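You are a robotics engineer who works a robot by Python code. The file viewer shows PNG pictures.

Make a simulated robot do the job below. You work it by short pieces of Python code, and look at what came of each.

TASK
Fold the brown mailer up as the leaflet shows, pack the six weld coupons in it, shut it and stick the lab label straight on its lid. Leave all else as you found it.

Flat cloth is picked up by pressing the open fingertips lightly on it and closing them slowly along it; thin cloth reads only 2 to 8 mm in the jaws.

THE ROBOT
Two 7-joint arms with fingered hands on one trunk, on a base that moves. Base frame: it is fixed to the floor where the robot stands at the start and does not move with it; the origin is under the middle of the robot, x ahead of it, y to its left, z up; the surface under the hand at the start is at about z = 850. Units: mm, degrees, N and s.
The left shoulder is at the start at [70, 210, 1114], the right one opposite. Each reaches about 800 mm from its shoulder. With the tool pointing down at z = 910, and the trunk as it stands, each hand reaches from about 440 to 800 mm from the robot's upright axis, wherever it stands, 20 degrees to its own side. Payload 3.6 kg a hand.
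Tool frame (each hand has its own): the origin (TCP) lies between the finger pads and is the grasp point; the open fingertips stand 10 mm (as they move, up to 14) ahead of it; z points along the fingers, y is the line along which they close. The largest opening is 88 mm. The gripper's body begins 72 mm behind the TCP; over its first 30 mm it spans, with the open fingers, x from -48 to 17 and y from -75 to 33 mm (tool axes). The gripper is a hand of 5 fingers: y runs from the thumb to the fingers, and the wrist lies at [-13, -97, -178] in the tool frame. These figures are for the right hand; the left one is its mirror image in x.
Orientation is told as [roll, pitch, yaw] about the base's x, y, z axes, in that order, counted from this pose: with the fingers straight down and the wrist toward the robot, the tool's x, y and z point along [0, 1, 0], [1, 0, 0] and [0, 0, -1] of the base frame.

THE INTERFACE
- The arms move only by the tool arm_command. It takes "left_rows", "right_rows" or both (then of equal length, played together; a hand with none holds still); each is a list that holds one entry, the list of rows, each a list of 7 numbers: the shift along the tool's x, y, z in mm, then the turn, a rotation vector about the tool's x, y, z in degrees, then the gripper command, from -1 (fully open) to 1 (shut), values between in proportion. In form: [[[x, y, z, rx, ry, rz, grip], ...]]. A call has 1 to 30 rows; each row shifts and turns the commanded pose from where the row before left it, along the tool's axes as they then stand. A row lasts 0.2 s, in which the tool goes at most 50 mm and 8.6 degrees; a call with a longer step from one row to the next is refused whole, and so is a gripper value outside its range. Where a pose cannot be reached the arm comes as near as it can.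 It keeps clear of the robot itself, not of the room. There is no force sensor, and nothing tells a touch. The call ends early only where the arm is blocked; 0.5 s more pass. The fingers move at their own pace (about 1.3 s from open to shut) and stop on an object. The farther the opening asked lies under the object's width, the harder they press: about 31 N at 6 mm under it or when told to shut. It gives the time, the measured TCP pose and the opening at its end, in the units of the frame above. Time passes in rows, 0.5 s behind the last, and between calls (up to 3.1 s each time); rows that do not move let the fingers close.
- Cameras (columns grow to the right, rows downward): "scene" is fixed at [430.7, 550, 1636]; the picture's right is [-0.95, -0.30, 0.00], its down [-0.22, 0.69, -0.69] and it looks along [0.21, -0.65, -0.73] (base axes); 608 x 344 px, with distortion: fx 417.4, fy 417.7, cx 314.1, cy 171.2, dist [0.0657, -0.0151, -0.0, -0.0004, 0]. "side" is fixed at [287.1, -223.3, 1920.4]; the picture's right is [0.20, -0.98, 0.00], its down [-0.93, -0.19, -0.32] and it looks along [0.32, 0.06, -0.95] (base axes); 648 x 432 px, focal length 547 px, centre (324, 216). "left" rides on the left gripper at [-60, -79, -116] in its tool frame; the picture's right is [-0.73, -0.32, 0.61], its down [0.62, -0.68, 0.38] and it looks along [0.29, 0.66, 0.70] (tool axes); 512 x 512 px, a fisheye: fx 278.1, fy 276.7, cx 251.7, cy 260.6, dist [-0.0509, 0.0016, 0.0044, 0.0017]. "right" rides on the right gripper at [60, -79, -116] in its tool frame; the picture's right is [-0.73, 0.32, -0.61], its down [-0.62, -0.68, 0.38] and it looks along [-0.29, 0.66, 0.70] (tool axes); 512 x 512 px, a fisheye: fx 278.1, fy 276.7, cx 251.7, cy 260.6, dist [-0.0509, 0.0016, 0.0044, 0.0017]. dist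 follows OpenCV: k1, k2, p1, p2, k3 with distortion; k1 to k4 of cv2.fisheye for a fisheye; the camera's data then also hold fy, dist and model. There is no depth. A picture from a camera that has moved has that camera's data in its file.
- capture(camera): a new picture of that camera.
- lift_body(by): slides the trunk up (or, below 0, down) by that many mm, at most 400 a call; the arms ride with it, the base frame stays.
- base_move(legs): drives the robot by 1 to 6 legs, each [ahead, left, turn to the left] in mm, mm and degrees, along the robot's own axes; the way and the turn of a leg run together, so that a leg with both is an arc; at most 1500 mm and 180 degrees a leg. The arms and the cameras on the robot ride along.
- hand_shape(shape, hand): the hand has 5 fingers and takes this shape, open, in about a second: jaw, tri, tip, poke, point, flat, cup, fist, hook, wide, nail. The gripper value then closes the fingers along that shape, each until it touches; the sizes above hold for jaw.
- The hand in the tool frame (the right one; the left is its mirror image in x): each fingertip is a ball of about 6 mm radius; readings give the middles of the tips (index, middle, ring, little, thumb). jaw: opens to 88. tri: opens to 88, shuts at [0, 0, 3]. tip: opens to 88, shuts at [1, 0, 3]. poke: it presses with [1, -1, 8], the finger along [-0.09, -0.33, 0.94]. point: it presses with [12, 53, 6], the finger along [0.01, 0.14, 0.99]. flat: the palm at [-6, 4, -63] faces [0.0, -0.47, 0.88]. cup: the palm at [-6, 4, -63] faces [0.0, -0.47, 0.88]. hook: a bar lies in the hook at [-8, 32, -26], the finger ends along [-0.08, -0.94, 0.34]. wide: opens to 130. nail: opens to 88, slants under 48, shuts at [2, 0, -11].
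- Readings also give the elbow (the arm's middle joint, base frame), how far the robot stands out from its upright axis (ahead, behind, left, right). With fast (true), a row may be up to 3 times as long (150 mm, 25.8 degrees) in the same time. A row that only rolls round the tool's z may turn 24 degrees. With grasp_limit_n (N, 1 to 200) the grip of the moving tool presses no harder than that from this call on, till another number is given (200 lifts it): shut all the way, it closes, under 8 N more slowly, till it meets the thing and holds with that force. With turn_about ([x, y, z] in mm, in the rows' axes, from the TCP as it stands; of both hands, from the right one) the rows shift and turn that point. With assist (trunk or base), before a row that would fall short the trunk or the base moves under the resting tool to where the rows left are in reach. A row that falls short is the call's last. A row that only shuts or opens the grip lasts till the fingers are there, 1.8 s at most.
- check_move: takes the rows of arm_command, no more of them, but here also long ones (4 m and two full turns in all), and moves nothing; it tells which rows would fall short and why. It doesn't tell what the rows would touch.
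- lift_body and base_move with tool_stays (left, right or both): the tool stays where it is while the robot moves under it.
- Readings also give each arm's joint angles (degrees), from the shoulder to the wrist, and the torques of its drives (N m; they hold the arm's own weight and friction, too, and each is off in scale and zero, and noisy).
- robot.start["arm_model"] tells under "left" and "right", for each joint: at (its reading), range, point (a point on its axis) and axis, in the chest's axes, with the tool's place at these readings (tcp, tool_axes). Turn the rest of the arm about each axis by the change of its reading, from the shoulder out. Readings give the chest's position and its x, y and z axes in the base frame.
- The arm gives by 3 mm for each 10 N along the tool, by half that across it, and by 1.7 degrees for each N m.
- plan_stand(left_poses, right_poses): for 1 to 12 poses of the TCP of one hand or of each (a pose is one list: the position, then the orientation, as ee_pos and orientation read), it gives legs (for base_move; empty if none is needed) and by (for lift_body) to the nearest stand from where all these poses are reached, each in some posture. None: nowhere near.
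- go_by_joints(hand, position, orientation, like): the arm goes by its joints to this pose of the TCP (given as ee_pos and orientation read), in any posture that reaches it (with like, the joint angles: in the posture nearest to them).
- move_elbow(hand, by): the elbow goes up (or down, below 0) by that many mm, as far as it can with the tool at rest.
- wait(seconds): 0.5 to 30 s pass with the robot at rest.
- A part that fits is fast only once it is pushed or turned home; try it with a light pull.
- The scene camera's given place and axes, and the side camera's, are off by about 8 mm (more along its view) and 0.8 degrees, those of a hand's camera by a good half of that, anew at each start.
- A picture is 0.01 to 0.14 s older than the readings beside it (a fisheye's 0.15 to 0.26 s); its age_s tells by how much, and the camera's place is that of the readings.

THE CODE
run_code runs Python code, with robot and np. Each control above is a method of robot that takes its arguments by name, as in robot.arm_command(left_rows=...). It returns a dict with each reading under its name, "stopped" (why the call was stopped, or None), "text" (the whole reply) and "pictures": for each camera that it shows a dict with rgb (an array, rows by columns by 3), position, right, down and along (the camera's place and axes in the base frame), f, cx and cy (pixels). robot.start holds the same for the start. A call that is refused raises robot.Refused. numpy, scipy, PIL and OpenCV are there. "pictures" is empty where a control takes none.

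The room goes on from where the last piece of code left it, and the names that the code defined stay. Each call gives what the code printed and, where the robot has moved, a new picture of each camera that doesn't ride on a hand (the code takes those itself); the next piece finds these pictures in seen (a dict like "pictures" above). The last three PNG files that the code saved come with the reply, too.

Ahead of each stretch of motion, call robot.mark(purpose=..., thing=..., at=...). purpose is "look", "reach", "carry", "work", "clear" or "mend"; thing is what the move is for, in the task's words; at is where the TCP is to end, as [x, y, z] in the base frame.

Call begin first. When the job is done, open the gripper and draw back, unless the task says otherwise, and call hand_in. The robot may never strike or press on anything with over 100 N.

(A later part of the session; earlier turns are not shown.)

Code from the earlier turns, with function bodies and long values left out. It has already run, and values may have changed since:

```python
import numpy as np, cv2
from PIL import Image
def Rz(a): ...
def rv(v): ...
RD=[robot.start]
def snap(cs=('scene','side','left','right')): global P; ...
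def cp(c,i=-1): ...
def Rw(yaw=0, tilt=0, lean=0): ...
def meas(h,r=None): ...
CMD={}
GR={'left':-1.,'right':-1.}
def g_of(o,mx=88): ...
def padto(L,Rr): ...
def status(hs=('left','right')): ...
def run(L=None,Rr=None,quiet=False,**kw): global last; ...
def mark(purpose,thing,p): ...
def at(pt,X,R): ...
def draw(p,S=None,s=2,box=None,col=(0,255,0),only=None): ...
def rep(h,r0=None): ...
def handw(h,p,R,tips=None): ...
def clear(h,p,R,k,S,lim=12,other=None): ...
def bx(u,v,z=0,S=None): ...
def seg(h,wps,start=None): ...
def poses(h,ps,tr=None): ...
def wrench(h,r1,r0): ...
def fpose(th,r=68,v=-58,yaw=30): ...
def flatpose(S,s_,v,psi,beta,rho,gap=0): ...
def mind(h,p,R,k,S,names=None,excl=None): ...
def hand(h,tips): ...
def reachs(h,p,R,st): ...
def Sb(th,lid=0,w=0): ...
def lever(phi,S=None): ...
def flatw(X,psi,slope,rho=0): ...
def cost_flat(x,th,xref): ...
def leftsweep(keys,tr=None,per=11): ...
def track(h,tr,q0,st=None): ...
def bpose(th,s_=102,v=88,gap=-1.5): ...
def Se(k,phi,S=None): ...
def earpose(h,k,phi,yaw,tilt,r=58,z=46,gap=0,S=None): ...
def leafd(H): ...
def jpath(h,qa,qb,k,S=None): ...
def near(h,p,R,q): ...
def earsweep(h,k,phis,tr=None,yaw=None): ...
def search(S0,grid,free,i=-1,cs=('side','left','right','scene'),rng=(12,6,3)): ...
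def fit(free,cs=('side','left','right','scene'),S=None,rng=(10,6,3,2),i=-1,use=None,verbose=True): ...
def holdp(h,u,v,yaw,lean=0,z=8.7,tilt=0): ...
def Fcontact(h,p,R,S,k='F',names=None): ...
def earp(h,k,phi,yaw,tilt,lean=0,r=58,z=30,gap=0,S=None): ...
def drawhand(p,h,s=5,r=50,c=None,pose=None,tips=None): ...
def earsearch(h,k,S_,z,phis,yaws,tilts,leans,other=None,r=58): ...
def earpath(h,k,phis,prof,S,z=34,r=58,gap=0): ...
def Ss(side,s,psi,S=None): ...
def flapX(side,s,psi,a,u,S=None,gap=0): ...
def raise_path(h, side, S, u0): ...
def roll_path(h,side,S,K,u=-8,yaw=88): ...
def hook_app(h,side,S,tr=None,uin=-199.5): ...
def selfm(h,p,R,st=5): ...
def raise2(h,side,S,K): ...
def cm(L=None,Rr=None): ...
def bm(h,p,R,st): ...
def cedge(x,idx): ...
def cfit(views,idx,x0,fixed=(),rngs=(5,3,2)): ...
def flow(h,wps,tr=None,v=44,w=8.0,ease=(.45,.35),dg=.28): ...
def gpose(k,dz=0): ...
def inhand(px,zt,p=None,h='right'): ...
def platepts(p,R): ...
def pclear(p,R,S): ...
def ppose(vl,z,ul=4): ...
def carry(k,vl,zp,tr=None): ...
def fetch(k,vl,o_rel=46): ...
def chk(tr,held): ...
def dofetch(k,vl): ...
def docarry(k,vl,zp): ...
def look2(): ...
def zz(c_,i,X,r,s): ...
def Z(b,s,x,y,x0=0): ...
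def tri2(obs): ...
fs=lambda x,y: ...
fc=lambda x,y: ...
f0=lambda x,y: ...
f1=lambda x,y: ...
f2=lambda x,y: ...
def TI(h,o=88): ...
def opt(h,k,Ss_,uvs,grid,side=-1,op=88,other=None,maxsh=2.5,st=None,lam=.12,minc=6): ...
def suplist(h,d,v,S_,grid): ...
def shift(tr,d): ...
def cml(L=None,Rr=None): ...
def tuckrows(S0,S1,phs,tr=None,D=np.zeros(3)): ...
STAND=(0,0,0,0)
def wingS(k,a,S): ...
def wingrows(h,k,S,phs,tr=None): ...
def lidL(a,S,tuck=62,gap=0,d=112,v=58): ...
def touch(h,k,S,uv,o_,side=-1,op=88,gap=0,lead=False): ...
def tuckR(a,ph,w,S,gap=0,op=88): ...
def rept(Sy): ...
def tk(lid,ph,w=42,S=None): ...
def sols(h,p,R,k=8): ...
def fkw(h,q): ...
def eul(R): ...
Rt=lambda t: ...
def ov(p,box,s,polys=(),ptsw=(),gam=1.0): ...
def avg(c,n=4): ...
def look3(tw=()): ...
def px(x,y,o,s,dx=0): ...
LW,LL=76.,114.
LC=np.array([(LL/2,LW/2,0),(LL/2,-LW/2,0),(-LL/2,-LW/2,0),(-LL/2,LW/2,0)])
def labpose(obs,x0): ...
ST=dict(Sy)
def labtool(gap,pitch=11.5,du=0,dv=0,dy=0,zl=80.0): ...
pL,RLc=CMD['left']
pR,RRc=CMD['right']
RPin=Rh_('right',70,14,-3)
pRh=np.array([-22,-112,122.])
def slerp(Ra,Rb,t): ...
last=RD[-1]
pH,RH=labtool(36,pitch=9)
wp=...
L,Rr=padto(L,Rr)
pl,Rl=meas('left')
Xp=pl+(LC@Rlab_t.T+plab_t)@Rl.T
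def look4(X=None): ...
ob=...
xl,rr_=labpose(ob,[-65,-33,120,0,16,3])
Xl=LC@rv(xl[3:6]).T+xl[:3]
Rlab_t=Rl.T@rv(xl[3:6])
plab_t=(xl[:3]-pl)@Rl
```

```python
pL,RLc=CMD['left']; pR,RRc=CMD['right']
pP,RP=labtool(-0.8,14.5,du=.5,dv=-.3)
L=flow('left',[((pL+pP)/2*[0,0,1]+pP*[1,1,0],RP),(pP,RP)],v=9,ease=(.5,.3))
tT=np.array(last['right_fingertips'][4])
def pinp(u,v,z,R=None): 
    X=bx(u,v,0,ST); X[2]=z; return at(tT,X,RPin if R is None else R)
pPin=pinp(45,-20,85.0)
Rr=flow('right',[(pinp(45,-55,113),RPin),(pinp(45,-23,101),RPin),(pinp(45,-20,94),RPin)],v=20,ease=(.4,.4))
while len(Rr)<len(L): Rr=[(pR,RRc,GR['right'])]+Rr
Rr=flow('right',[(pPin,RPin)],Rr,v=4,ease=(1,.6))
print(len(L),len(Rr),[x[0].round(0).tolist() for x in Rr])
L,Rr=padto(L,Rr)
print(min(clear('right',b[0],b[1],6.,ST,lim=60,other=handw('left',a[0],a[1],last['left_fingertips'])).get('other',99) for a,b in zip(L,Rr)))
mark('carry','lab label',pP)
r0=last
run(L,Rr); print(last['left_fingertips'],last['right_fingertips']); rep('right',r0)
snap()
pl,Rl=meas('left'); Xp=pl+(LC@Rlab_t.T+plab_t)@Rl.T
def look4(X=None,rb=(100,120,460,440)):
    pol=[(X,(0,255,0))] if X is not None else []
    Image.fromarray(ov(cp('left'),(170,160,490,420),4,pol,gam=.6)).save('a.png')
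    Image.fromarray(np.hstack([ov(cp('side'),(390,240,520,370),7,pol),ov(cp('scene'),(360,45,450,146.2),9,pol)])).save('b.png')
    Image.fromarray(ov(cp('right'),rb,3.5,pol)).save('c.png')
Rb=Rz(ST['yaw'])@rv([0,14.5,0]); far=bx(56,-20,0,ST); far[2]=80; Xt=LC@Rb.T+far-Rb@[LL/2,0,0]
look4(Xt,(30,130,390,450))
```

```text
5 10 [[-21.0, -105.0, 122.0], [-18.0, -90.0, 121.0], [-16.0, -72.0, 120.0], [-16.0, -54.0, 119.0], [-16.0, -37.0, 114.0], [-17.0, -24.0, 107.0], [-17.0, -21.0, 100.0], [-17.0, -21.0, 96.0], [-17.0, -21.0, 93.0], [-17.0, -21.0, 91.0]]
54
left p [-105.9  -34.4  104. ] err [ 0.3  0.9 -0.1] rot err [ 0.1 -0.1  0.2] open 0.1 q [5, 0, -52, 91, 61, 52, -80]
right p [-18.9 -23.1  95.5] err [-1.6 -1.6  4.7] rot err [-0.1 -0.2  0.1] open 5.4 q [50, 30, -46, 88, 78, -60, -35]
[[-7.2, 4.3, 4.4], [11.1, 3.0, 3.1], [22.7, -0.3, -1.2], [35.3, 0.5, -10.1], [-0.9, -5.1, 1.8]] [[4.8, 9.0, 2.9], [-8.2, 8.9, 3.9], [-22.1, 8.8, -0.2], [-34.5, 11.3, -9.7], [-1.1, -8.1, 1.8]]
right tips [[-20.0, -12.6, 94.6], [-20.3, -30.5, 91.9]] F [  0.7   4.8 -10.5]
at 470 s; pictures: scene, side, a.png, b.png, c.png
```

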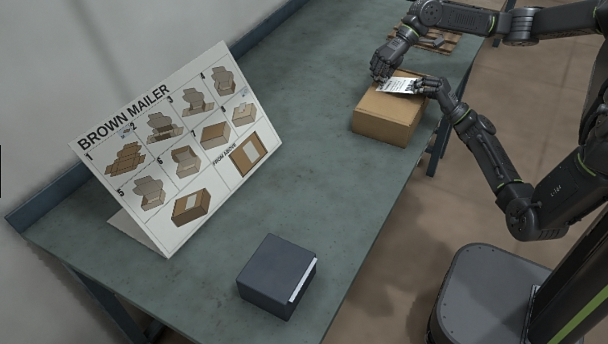

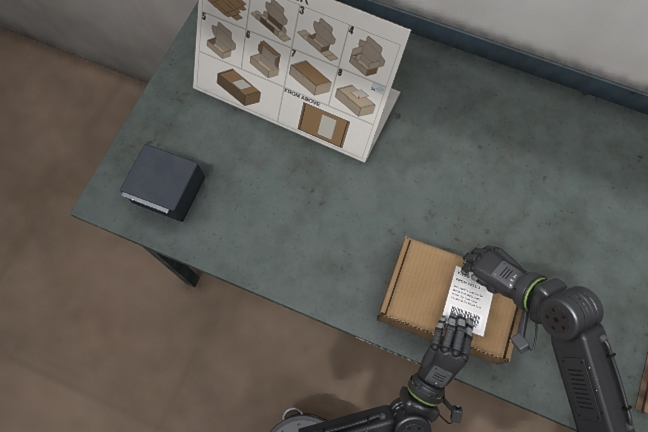

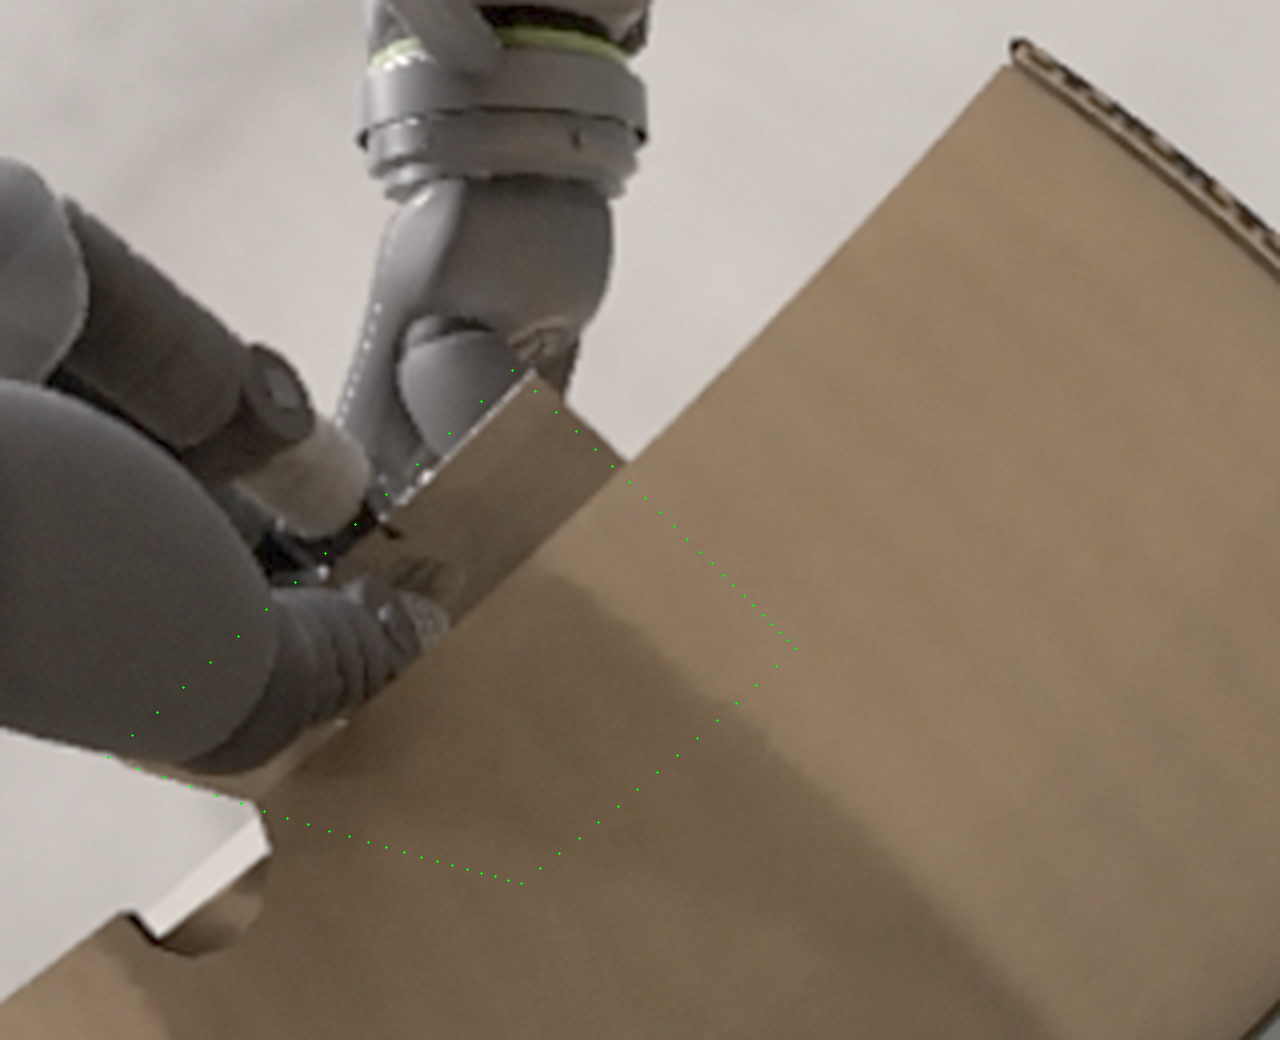

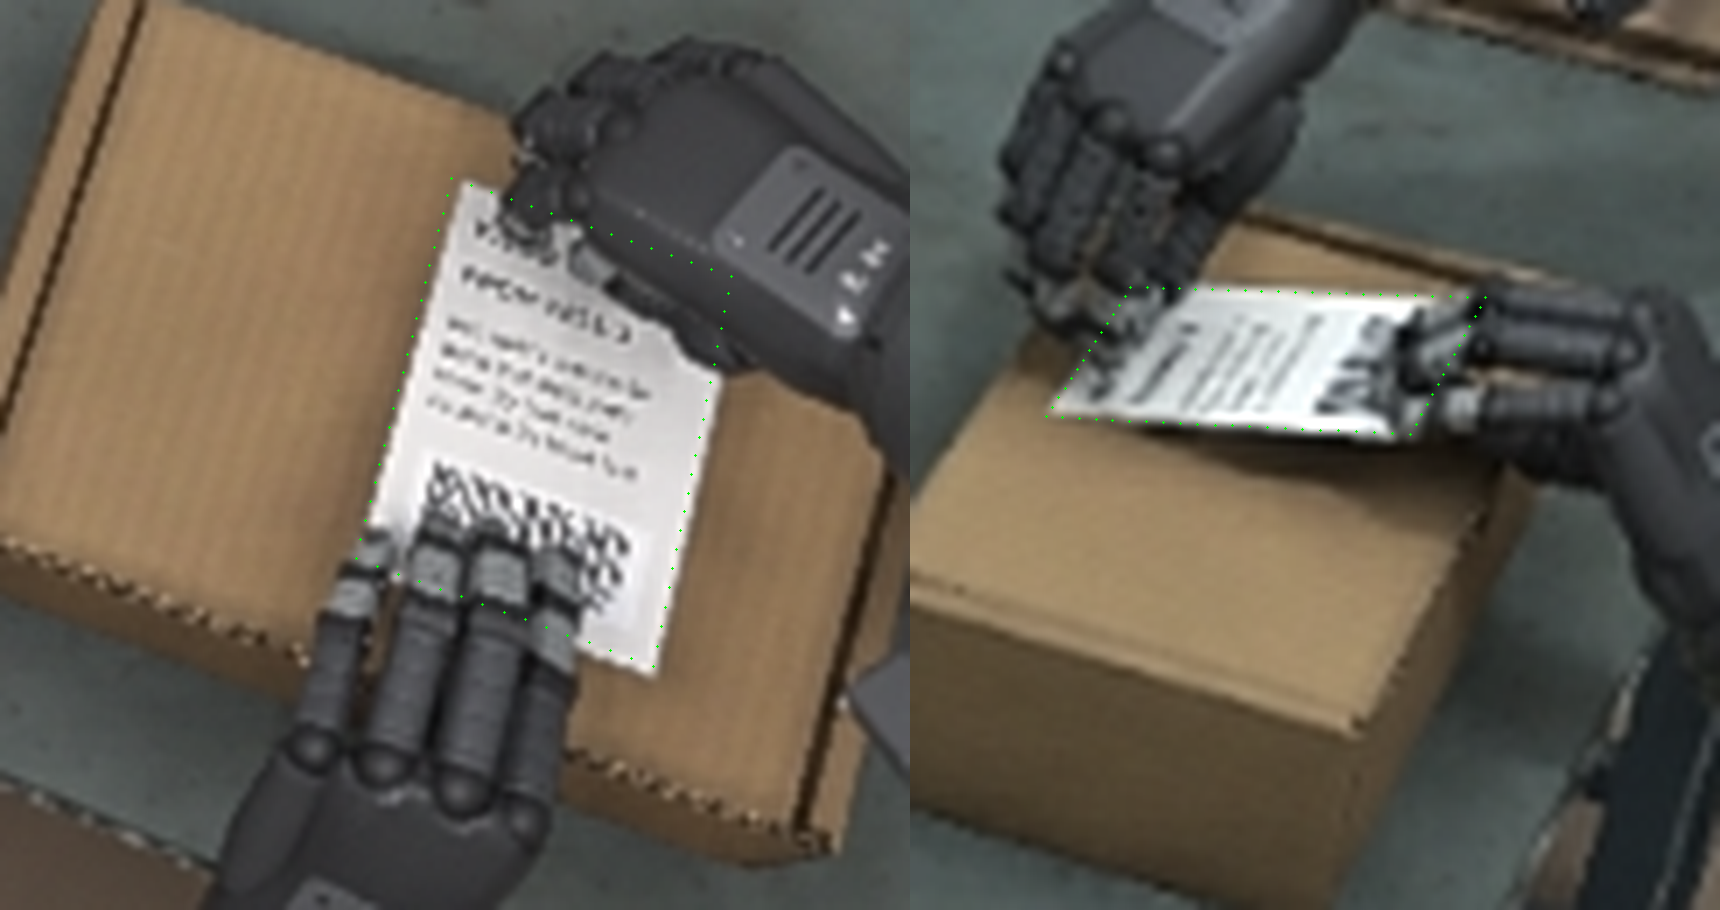

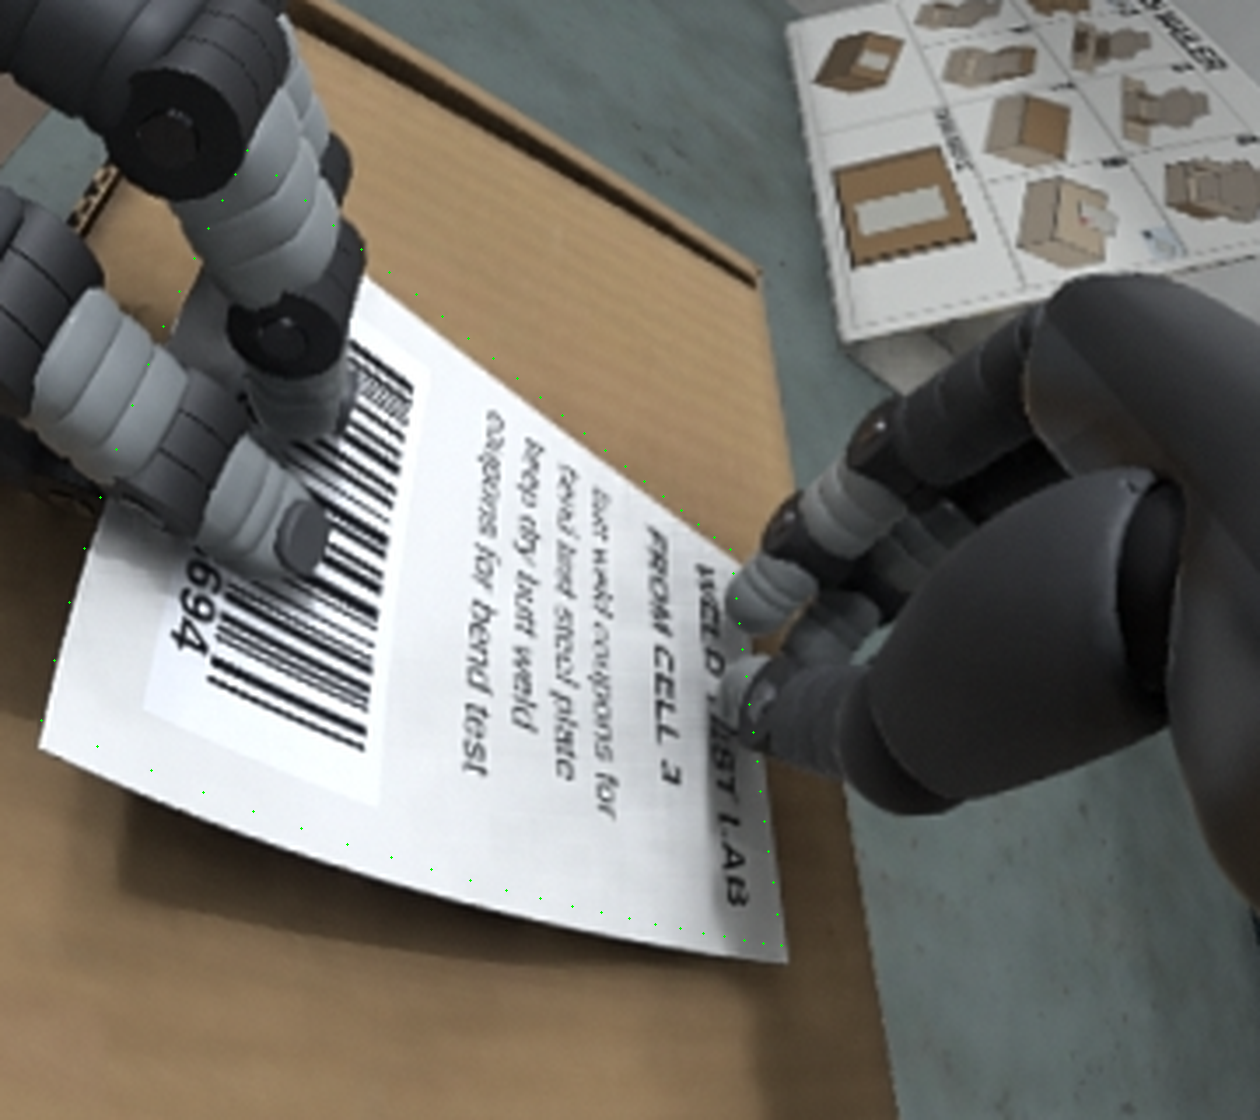

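```python
ob=[('left',2,px(533,368,(170,160),4)),('side',0,px(463,179,(390,240),7)),('side',2,px(656,679,(390,240),7)),
    ('scene',0,px(1047,413,(360,45),9,910)),('right',2,px(39,749,(30,130),3.5)),('right',1,px(788,963,(30,130),3.5))]
xl,rr_=labpose(ob,[-65,-33,94,0,14,3]); print(xl.round(1),rr_)
Xl=LC@rv(xl[3:6]).T+xl[:3]; q=((Xl-bx(0,0,0,ST))@Rz(ST['yaw'])); print(q.round(1), 'yaw rel', np.degrees(np.arctan2(q[0,1]-q[3,1],q[0,0]-q[3,0])).round(2))
Sy=fit(['u','v','yaw'],S=ST,rng=(4,3,2))
Image.fromarray(np.hstack([ov(cp('right'),(0,40,460,500),2,[(Xl,(0,255,0))]),draw(cp('right'),ST,s=2,box=(0,40,460,500),only=('lid','rL','rR'))])).save('a.png')
```

```text
[-62.8 -34.6  93.   -1.   13.3   2.4] [ 0.   0.2  0.   0.2  0.5 -1.7 -0.  -0.1 -0.8 -0.1 -0.  -0. ]
[[ 56.9  15.   79.4]
 [ 56.4 -61.   80.4]
 [-54.5 -59.9 106.6]
 [-54.   16.1 105.6]] yaw rel -0.56
{'u': -65.0, 'v': -14.1, 'yaw': 3.0} n [76, 46, 3, 67] med 0.37
at 470 s; pictures: a.png
```

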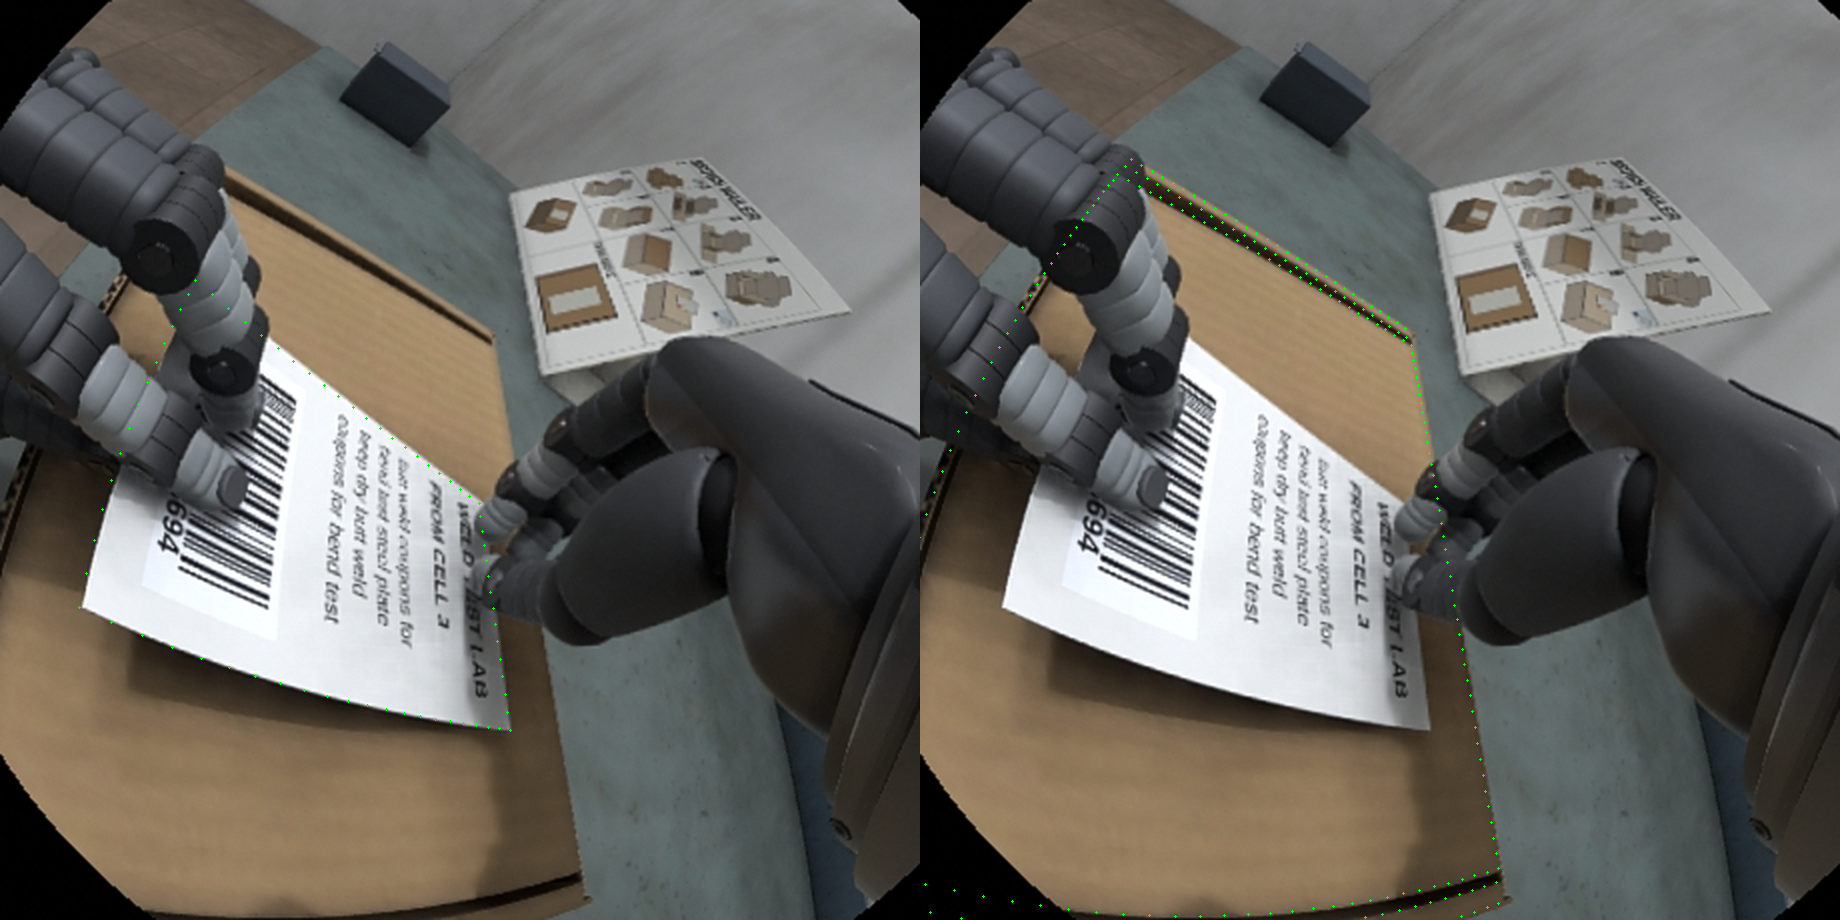

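```python
pL,RLc=CMD['left']; ub=Rz(ST['yaw'])@[1,0,0]
L=[(pL+[0,0,1.2],RLc,g_of(7)),(pL+[0,0,2.5],RLc,g_of(13))]
L=flow('left',[(pL-ub*14+[0,0,2.5],RLc,g_of(14)),(pL-ub*34+[0,0,3],RLc,g_of(16))],L,v=11,ease=(.45,1))
L=flow('left',[(pL-ub*62+[0,10,12],RLc,g_of(36)),(np.array([-186,30,135.]),Rw(2,72,0),g_of(70)),(np.array([-186,75,145.]),Rw(2,66,0),-1)],L,v=32,ease=(.55,.35))
print(len(L),cml(L),[clear('left',x[0],x[1],88*(1-x[2])/2,ST,lim=10) for x in L])
mark('clear','lab label',L[-1][0])
run(L); rep('right',r0); print(last['right_fingertips'])
snap()
Rb=Rz(ST['yaw']); far=bx(56,-21,0,ST); far[2]=80; Xt=LC@Rb.T+far-Rb@[LL/2,0,0]
look4(Xt,(30,130,390,450)); Image.fromarray(cp('left')['rgb']).resize((900,900)).save('a.png')
```

```text
14 ['every row is in reach'] [{'F': (5, (-1, -18, -42)), 'lid': (7, (0, -15, -30)), 'tuck': (8, (-1, -18, -42))}, {'F': (5, (0, -17, -30)), 'lid': (7, (0, -17, -30)), 'tuck': (8, (0, -17, -30))}, {'F': (5, (0, -17, -30)), 'lid': (7, (0, -16, -24)), 'tuck': (9, (0, -16, -24))}, {'F': (6, (0, -16, -19)), 'lid': (7, (0, -13, 2)), 'tuck': (9, (0, -16, -19))}, {'F': (6, (0, -15, -7)), 'lid': (7, (0, -14, 2)), 'tuck': (9, (0, -15, -7))}, {'F': (5, (0, -14, 2)), 'lid': (7, (0, -14, 2)), 'tuck': (9, (0, -14, 2))}, {'F': (8, (0, -17, 2))}, {}, {}, {}, {}, {}, {}, {}]
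left p [-185.2   75.7  143.7] err [ 0.8  0.7 -1.3] rot err [ 0.2  0.1 -0.2] open 81.6 q [-15, 11, -45, 131, 90, 45, -108]
right p [-18.9 -22.3  94.2] err [-1.6 -0.8  3.4] rot err [-0.3 -0.1  0.1] open 5.2 q [50, 31, -48, 88, 79, -59, -35]
right tips [[-20.1, -11.8, 93.3], [-21.8, -30.9, 89.0]] F [ 2.5  2.5 -5.9]
[[4.8, 9.0, 2.9], [-8.2, 8.9, 3.9], [-22.1, 8.8, -0.2], [-34.5, 11.3, -9.7], [-0.1, -10.1, 2.9]]
at 475 s; pictures: scene, side, b.png, c.png, a.png
```

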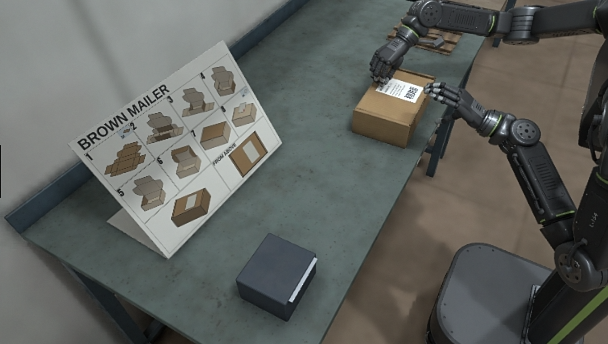

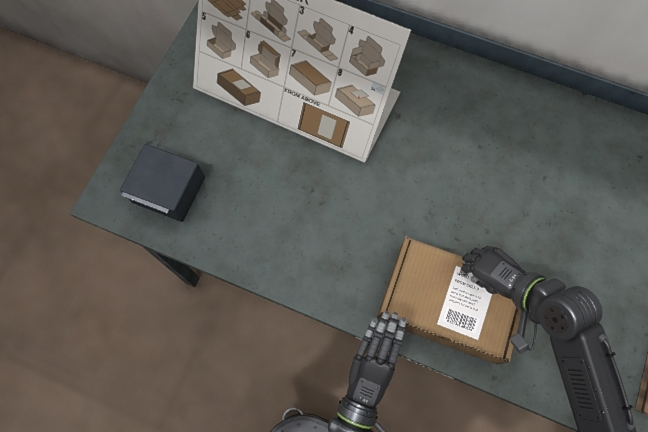

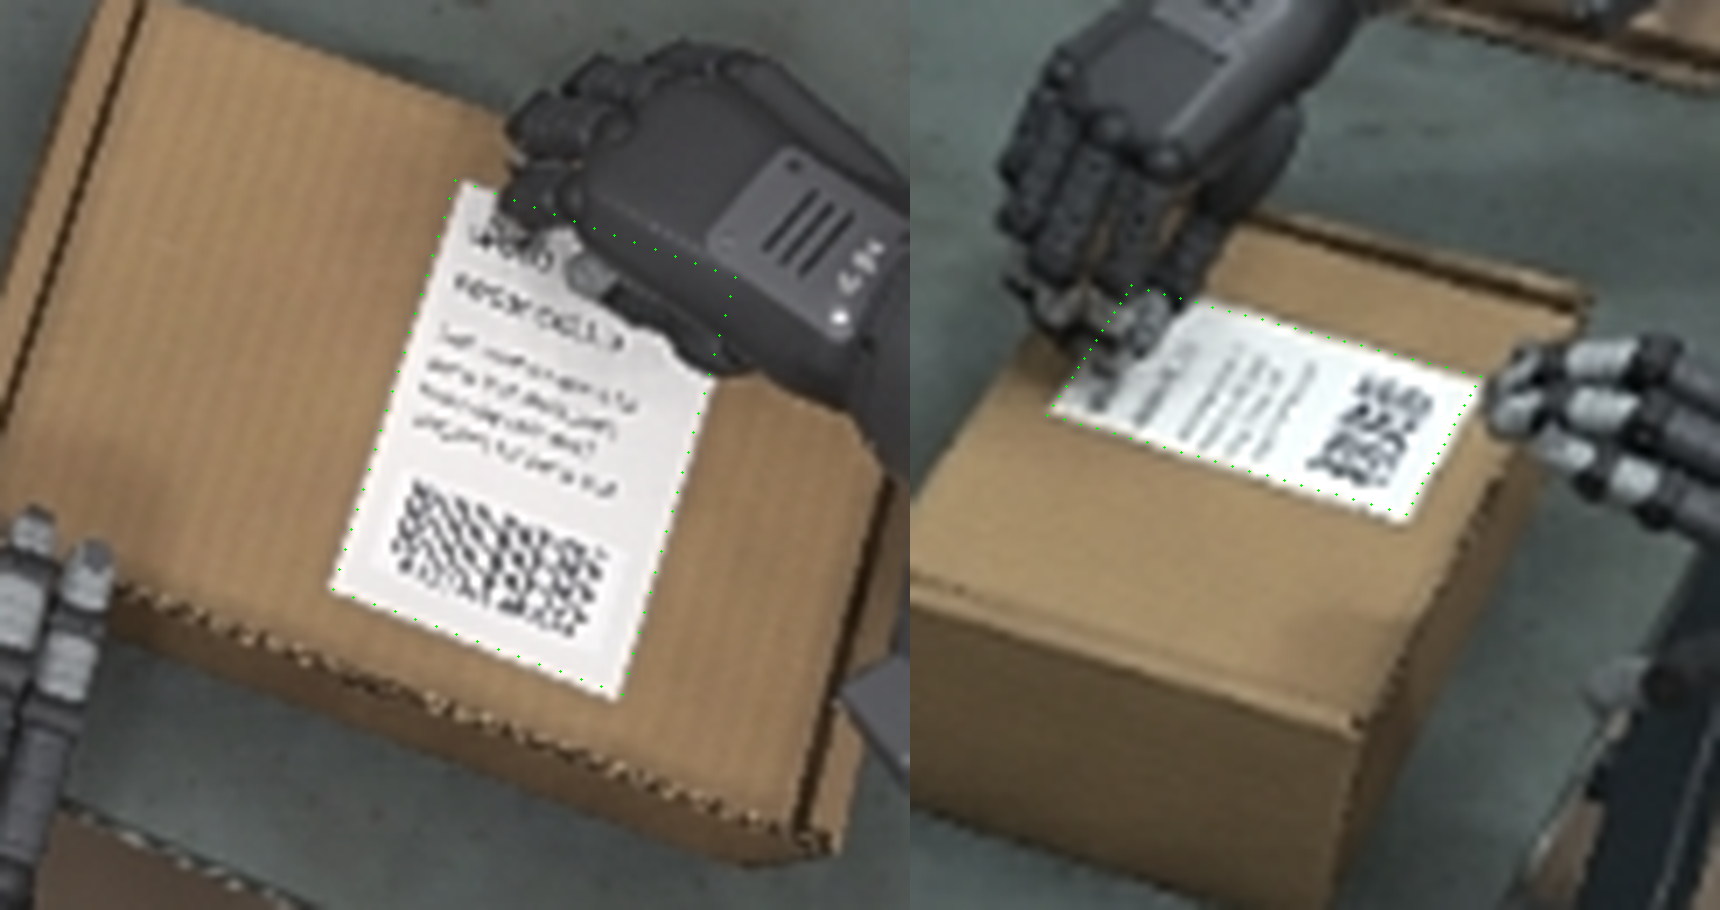

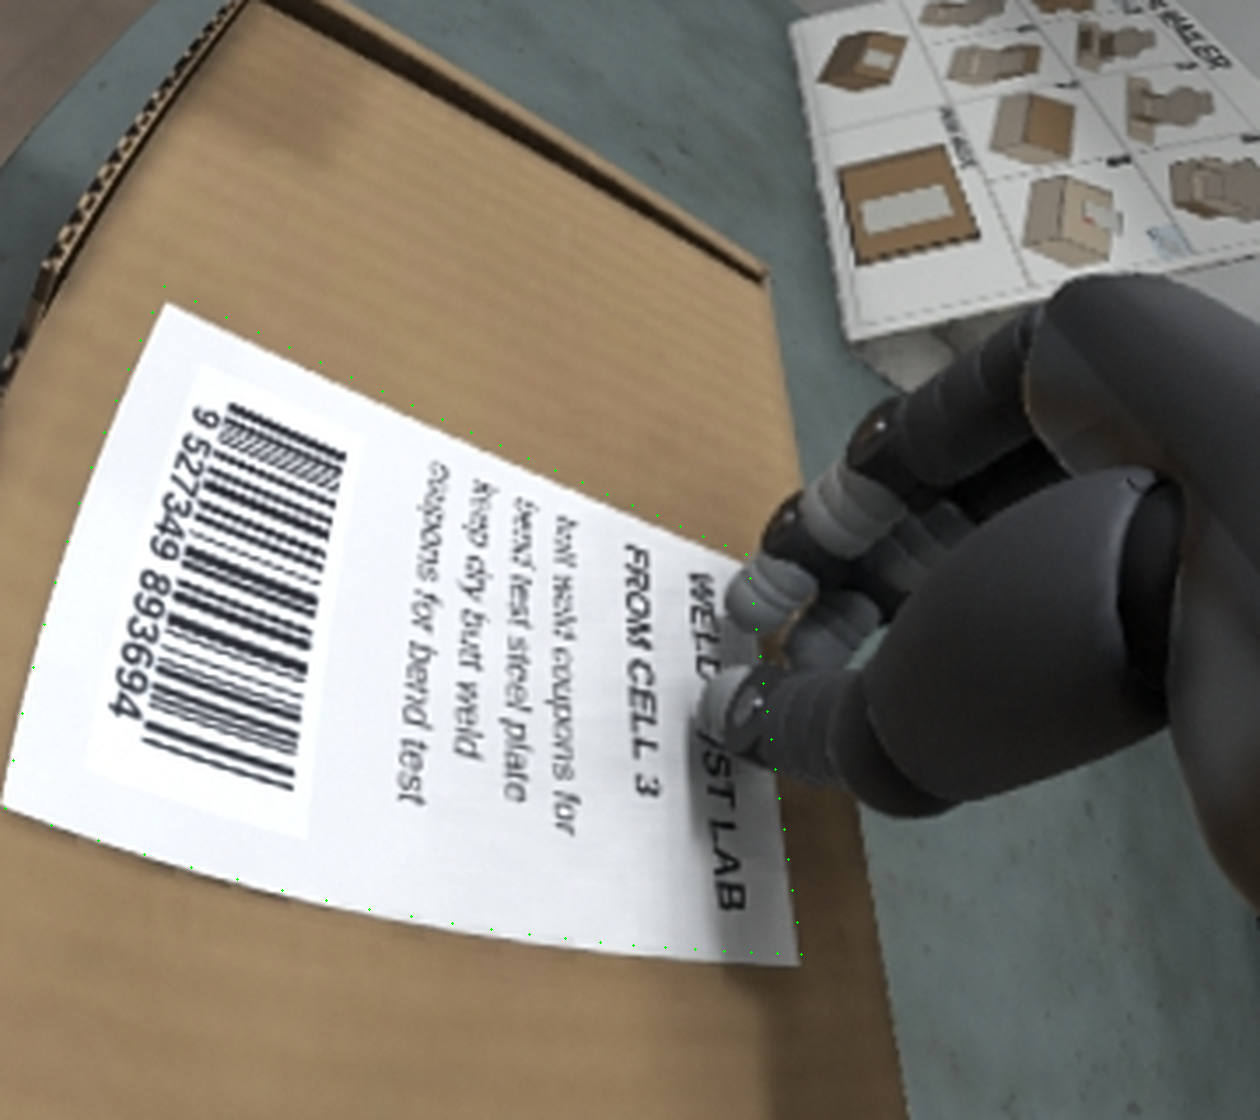

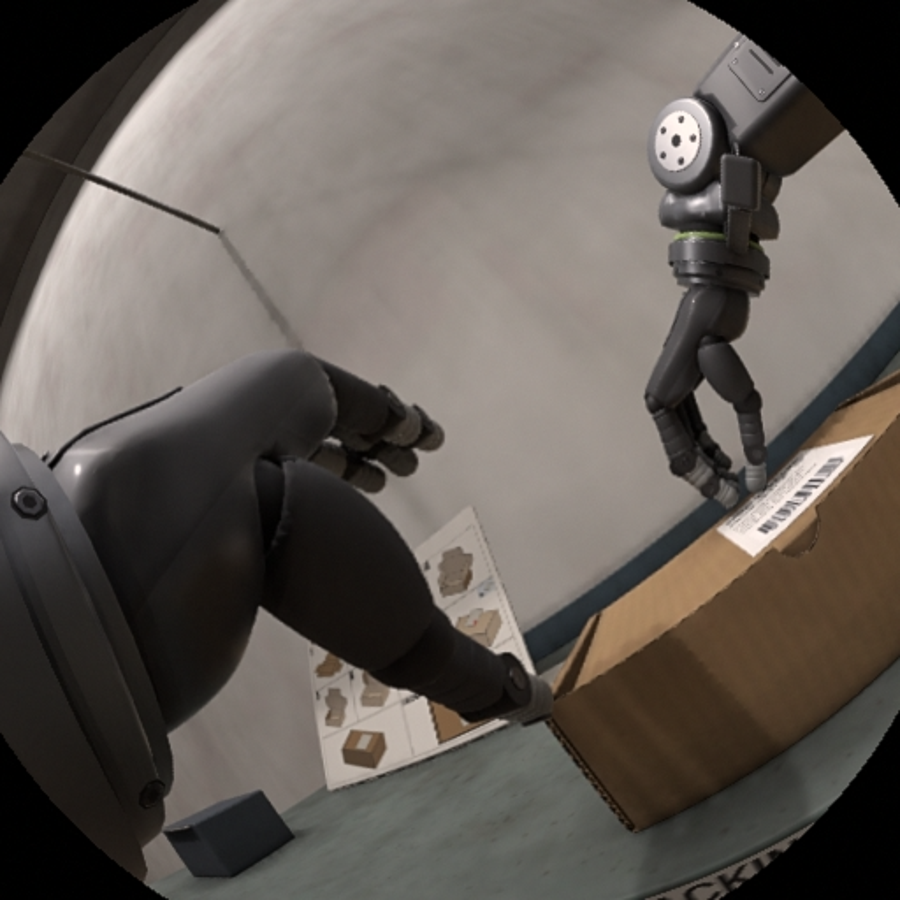

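```python
pR,RRc=CMD['right']; g_=GR['right']
zs=lambda u: 83.8-(45-u)*0.03
spots=[(44,4),(44,-46),(0,-21),(-44,4),(-44,-46)]
Rr=[]; cur=(45,-20)
for u,v in spots:
    Rr.append((pinp(cur[0],cur[1],zs(cur[0])+12),RPin,g_))
    d=np.hypot(u-cur[0],v-cur[1])
    if d>30: Rr.append((pinp((u+cur[0])/2,(v+cur[1])/2,zs(u)+17),RPin,g_))
    Rr+=[(pinp(u,v,zs(u)+14),RPin,g_),(pinp(u,v,zs(u)+5),RPin,g_),(pinp(u,v,zs(u)),RPin,g_),(pinp(u,v,zs(u)),RPin,g_),(pinp(u,v,zs(u)),RPin,g_)]
    cur=(u,v)
HL=handw('left',*meas('left'))
print(len(Rr),min(clear('right',b[0],b[1],6.,ST,lim=80,other=HL).get('other',199) for b in Rr),[bm('right',pinp(u,v,85),RPin,STAND) for u,v in spots])
mark('work','lab label: press it on',Rr[-1][0])
run(None,Rr[:20],quiet=True); rep('right',r0); status(('right',))
run(None,Rr[20:]); rep('right',r0)
snap(); look4(Xt,(30,130,480,480)); Image.fromarray(cp('left')['rgb']).resize((900,900)).save('a.png')
```

```text
34 66 [49, 46, 45, 34, 34]
right tips [[-64.7, -15.1, 90.9], [-65.8, -33.3, 87.2]] F [ 2.2  2.5 -4.6]
right p [-63.6 -25.6  91.8] err [-1.3 -0.9  3.5] rot err [-0.2 -0.1  0.1] open 5.6 q [45, 36, -47, 100, 76, -59, -28]
left p [-185.5   75.2  143.8] err [ 0.5  0.2 -1.2] rot err [ 0.2  0.1 -0.3] open 81.6 q [-15, 11, -45, 131, 90, 45, -108]
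right p [-106.5  -53.9   90.1] err [-1.6 -2.   3.2] rot err [ 0.1 -0.   0.1] open 6.1 q [39, 44, -45, 111, 77, -57, -26]
right tips [[-107.7, -43.4, 89.2], [-108.8, -61.6, 85.4]] F [ 2.3  3.2 -8.1]
at 482 s; pictures: scene, side, b.png, c.png, a.png
```

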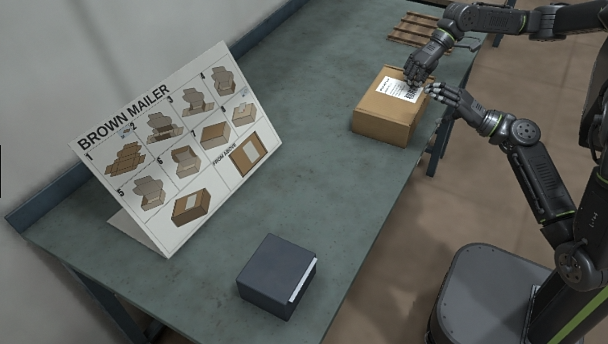

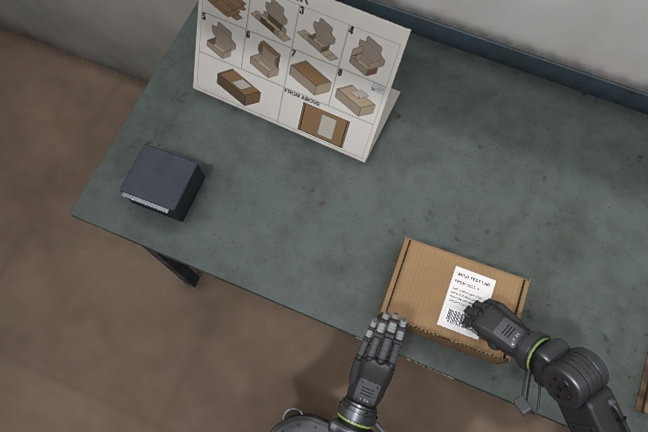

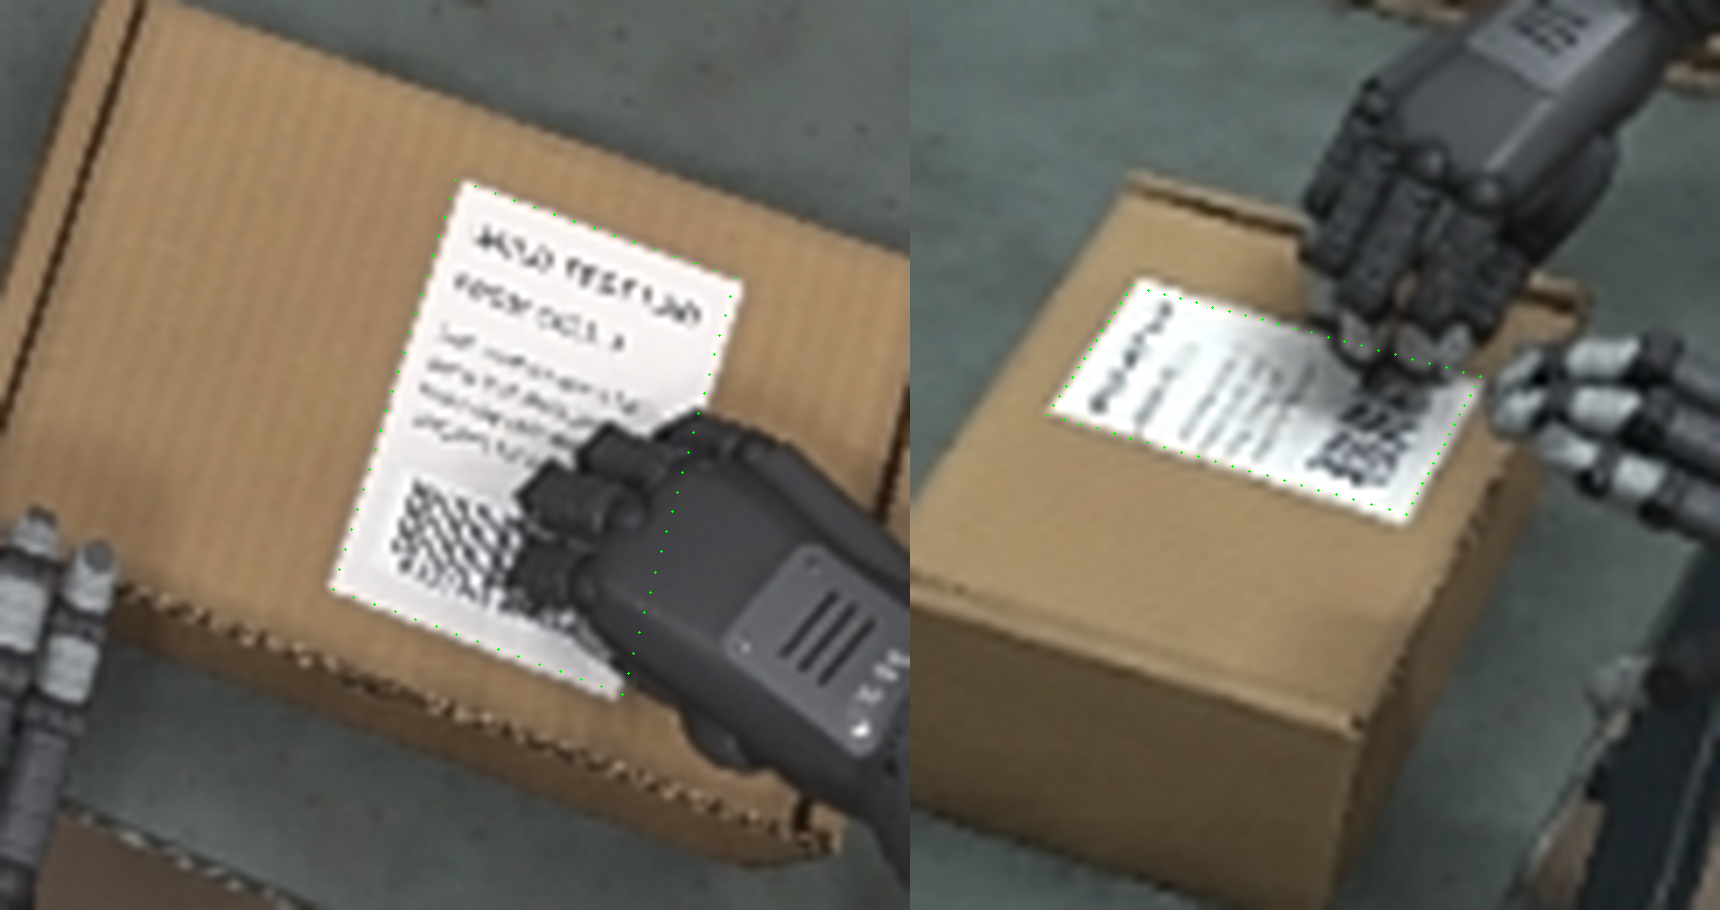

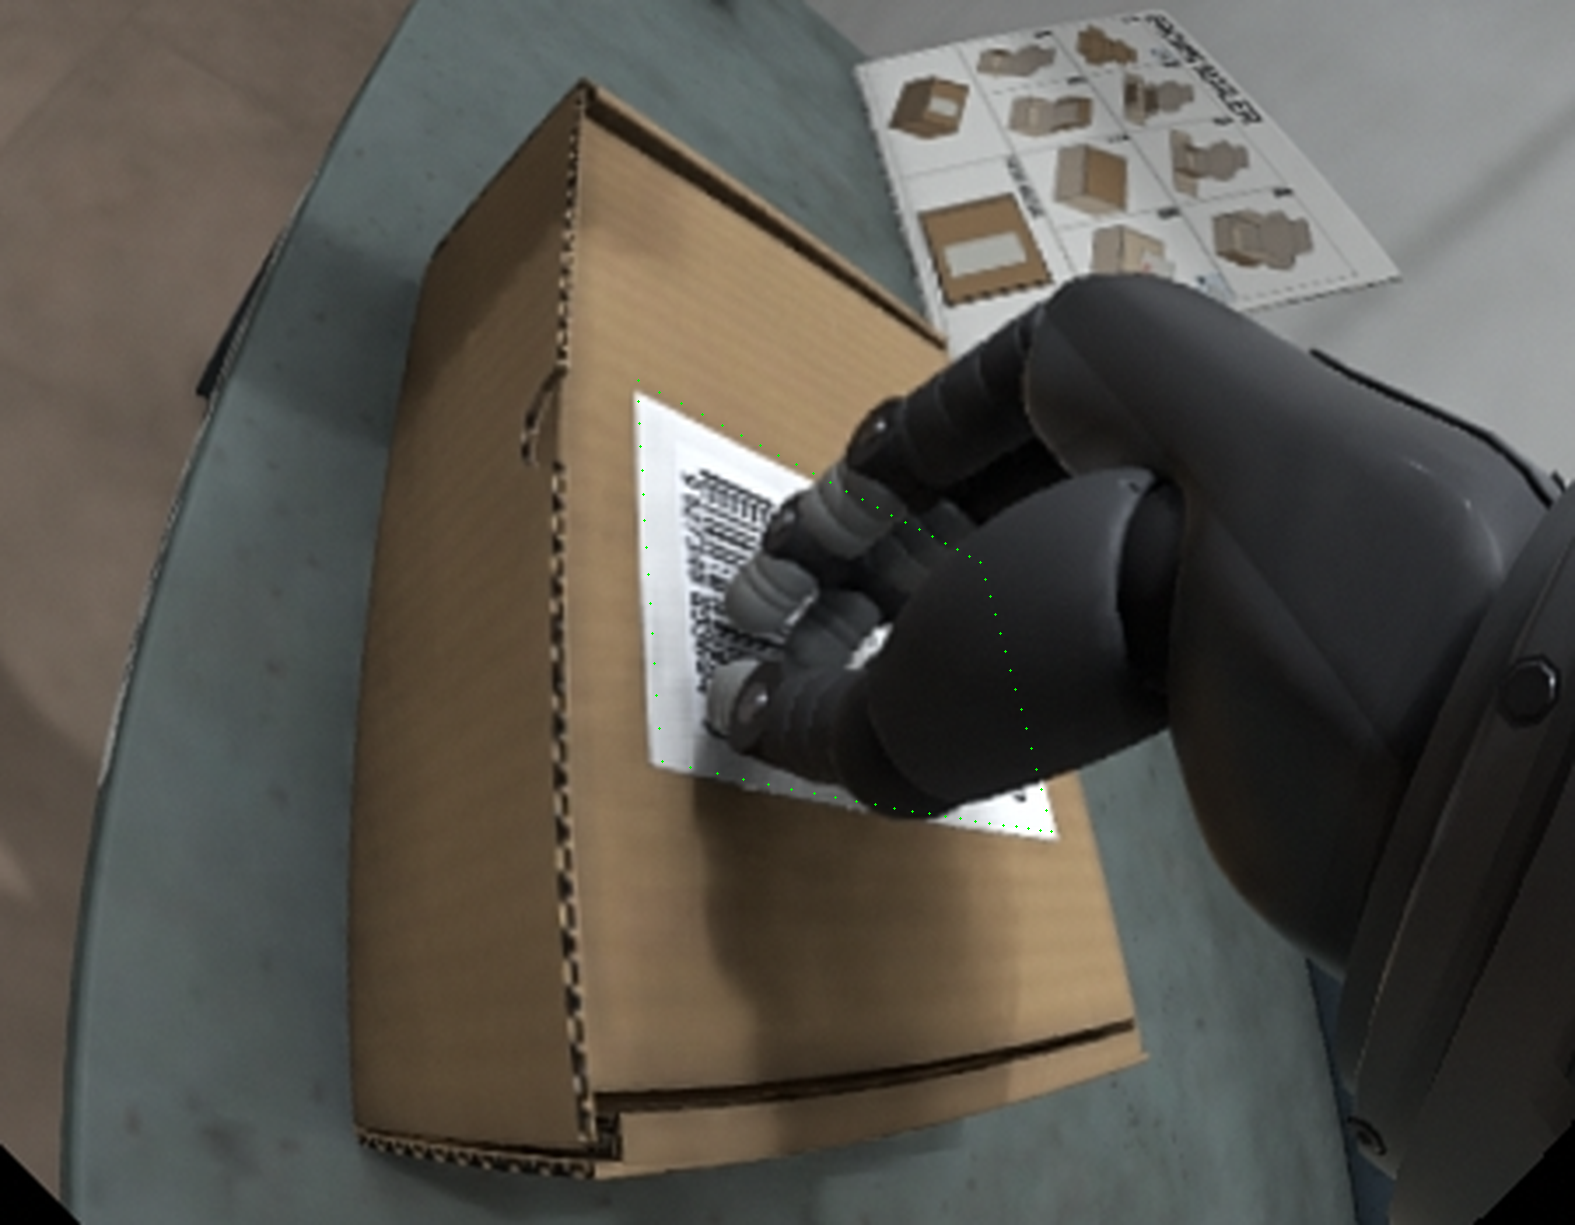

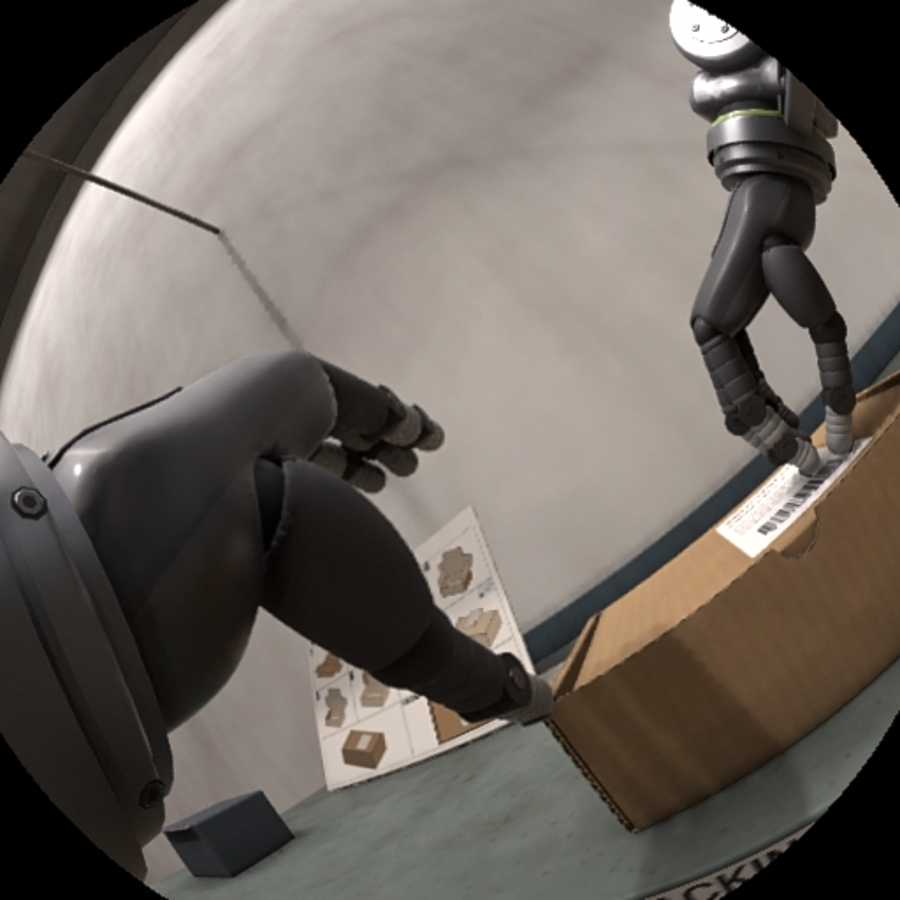

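```python
before={c:avg(c,3) for c in ('side','left')}
Rr=flow('right',[(pinp(-43,-46,zs(-44)+1.5),RPin),(pinp(-33,-46,zs(-33)+1.5),RPin)],v=4,ease=(.6,.6))
mark('work','lab label: rub it on',Rr[-1][0])
run(None,Rr); rep('right',r0)
snap(); after={c:avg(c,3) for c in ('side','left')}
b=(400,220,512,332)
Image.fromarray(np.hstack([draw(before['left'],ST,s=8,box=b,col=None),draw(after['left'],ST,s=8,box=b,col=None)])).save('a.png')
b=(400,245,510,355)
Image.fromarray(np.hstack([ov(before['side'],b,8,[(Xt,(0,255,0))]),ov(after['side'],b,8,[(Xt,(0,255,0))])])).save('b.png')
Image.fromarray(ov(cp('right'),(30,130,480,480),3.5,[(Xt,(0,255,0))])).save('c.png')
```

```text
left p [-185.2   75.6  143.8] err [ 0.8  0.6 -1.2] rot err [ 0.2  0.1 -0.2] open 81.6 q [-15, 11, -45, 131, 90, 45, -108]
right p [-95.1 -51.9  90.8] err [-1.2 -0.6  2. ] rot err [ 0.  -0.   0.1] open 5.5 q [41, 43, -45, 108, 77, -58, -27]
right tips [[-96.2, -41.4, 89.9], [-98.8, -59.9, 85.6]] F [ 4.3  1.9 -6.8]
at 486 s; pictures: scene, side, a.png, b.png, c.png
```

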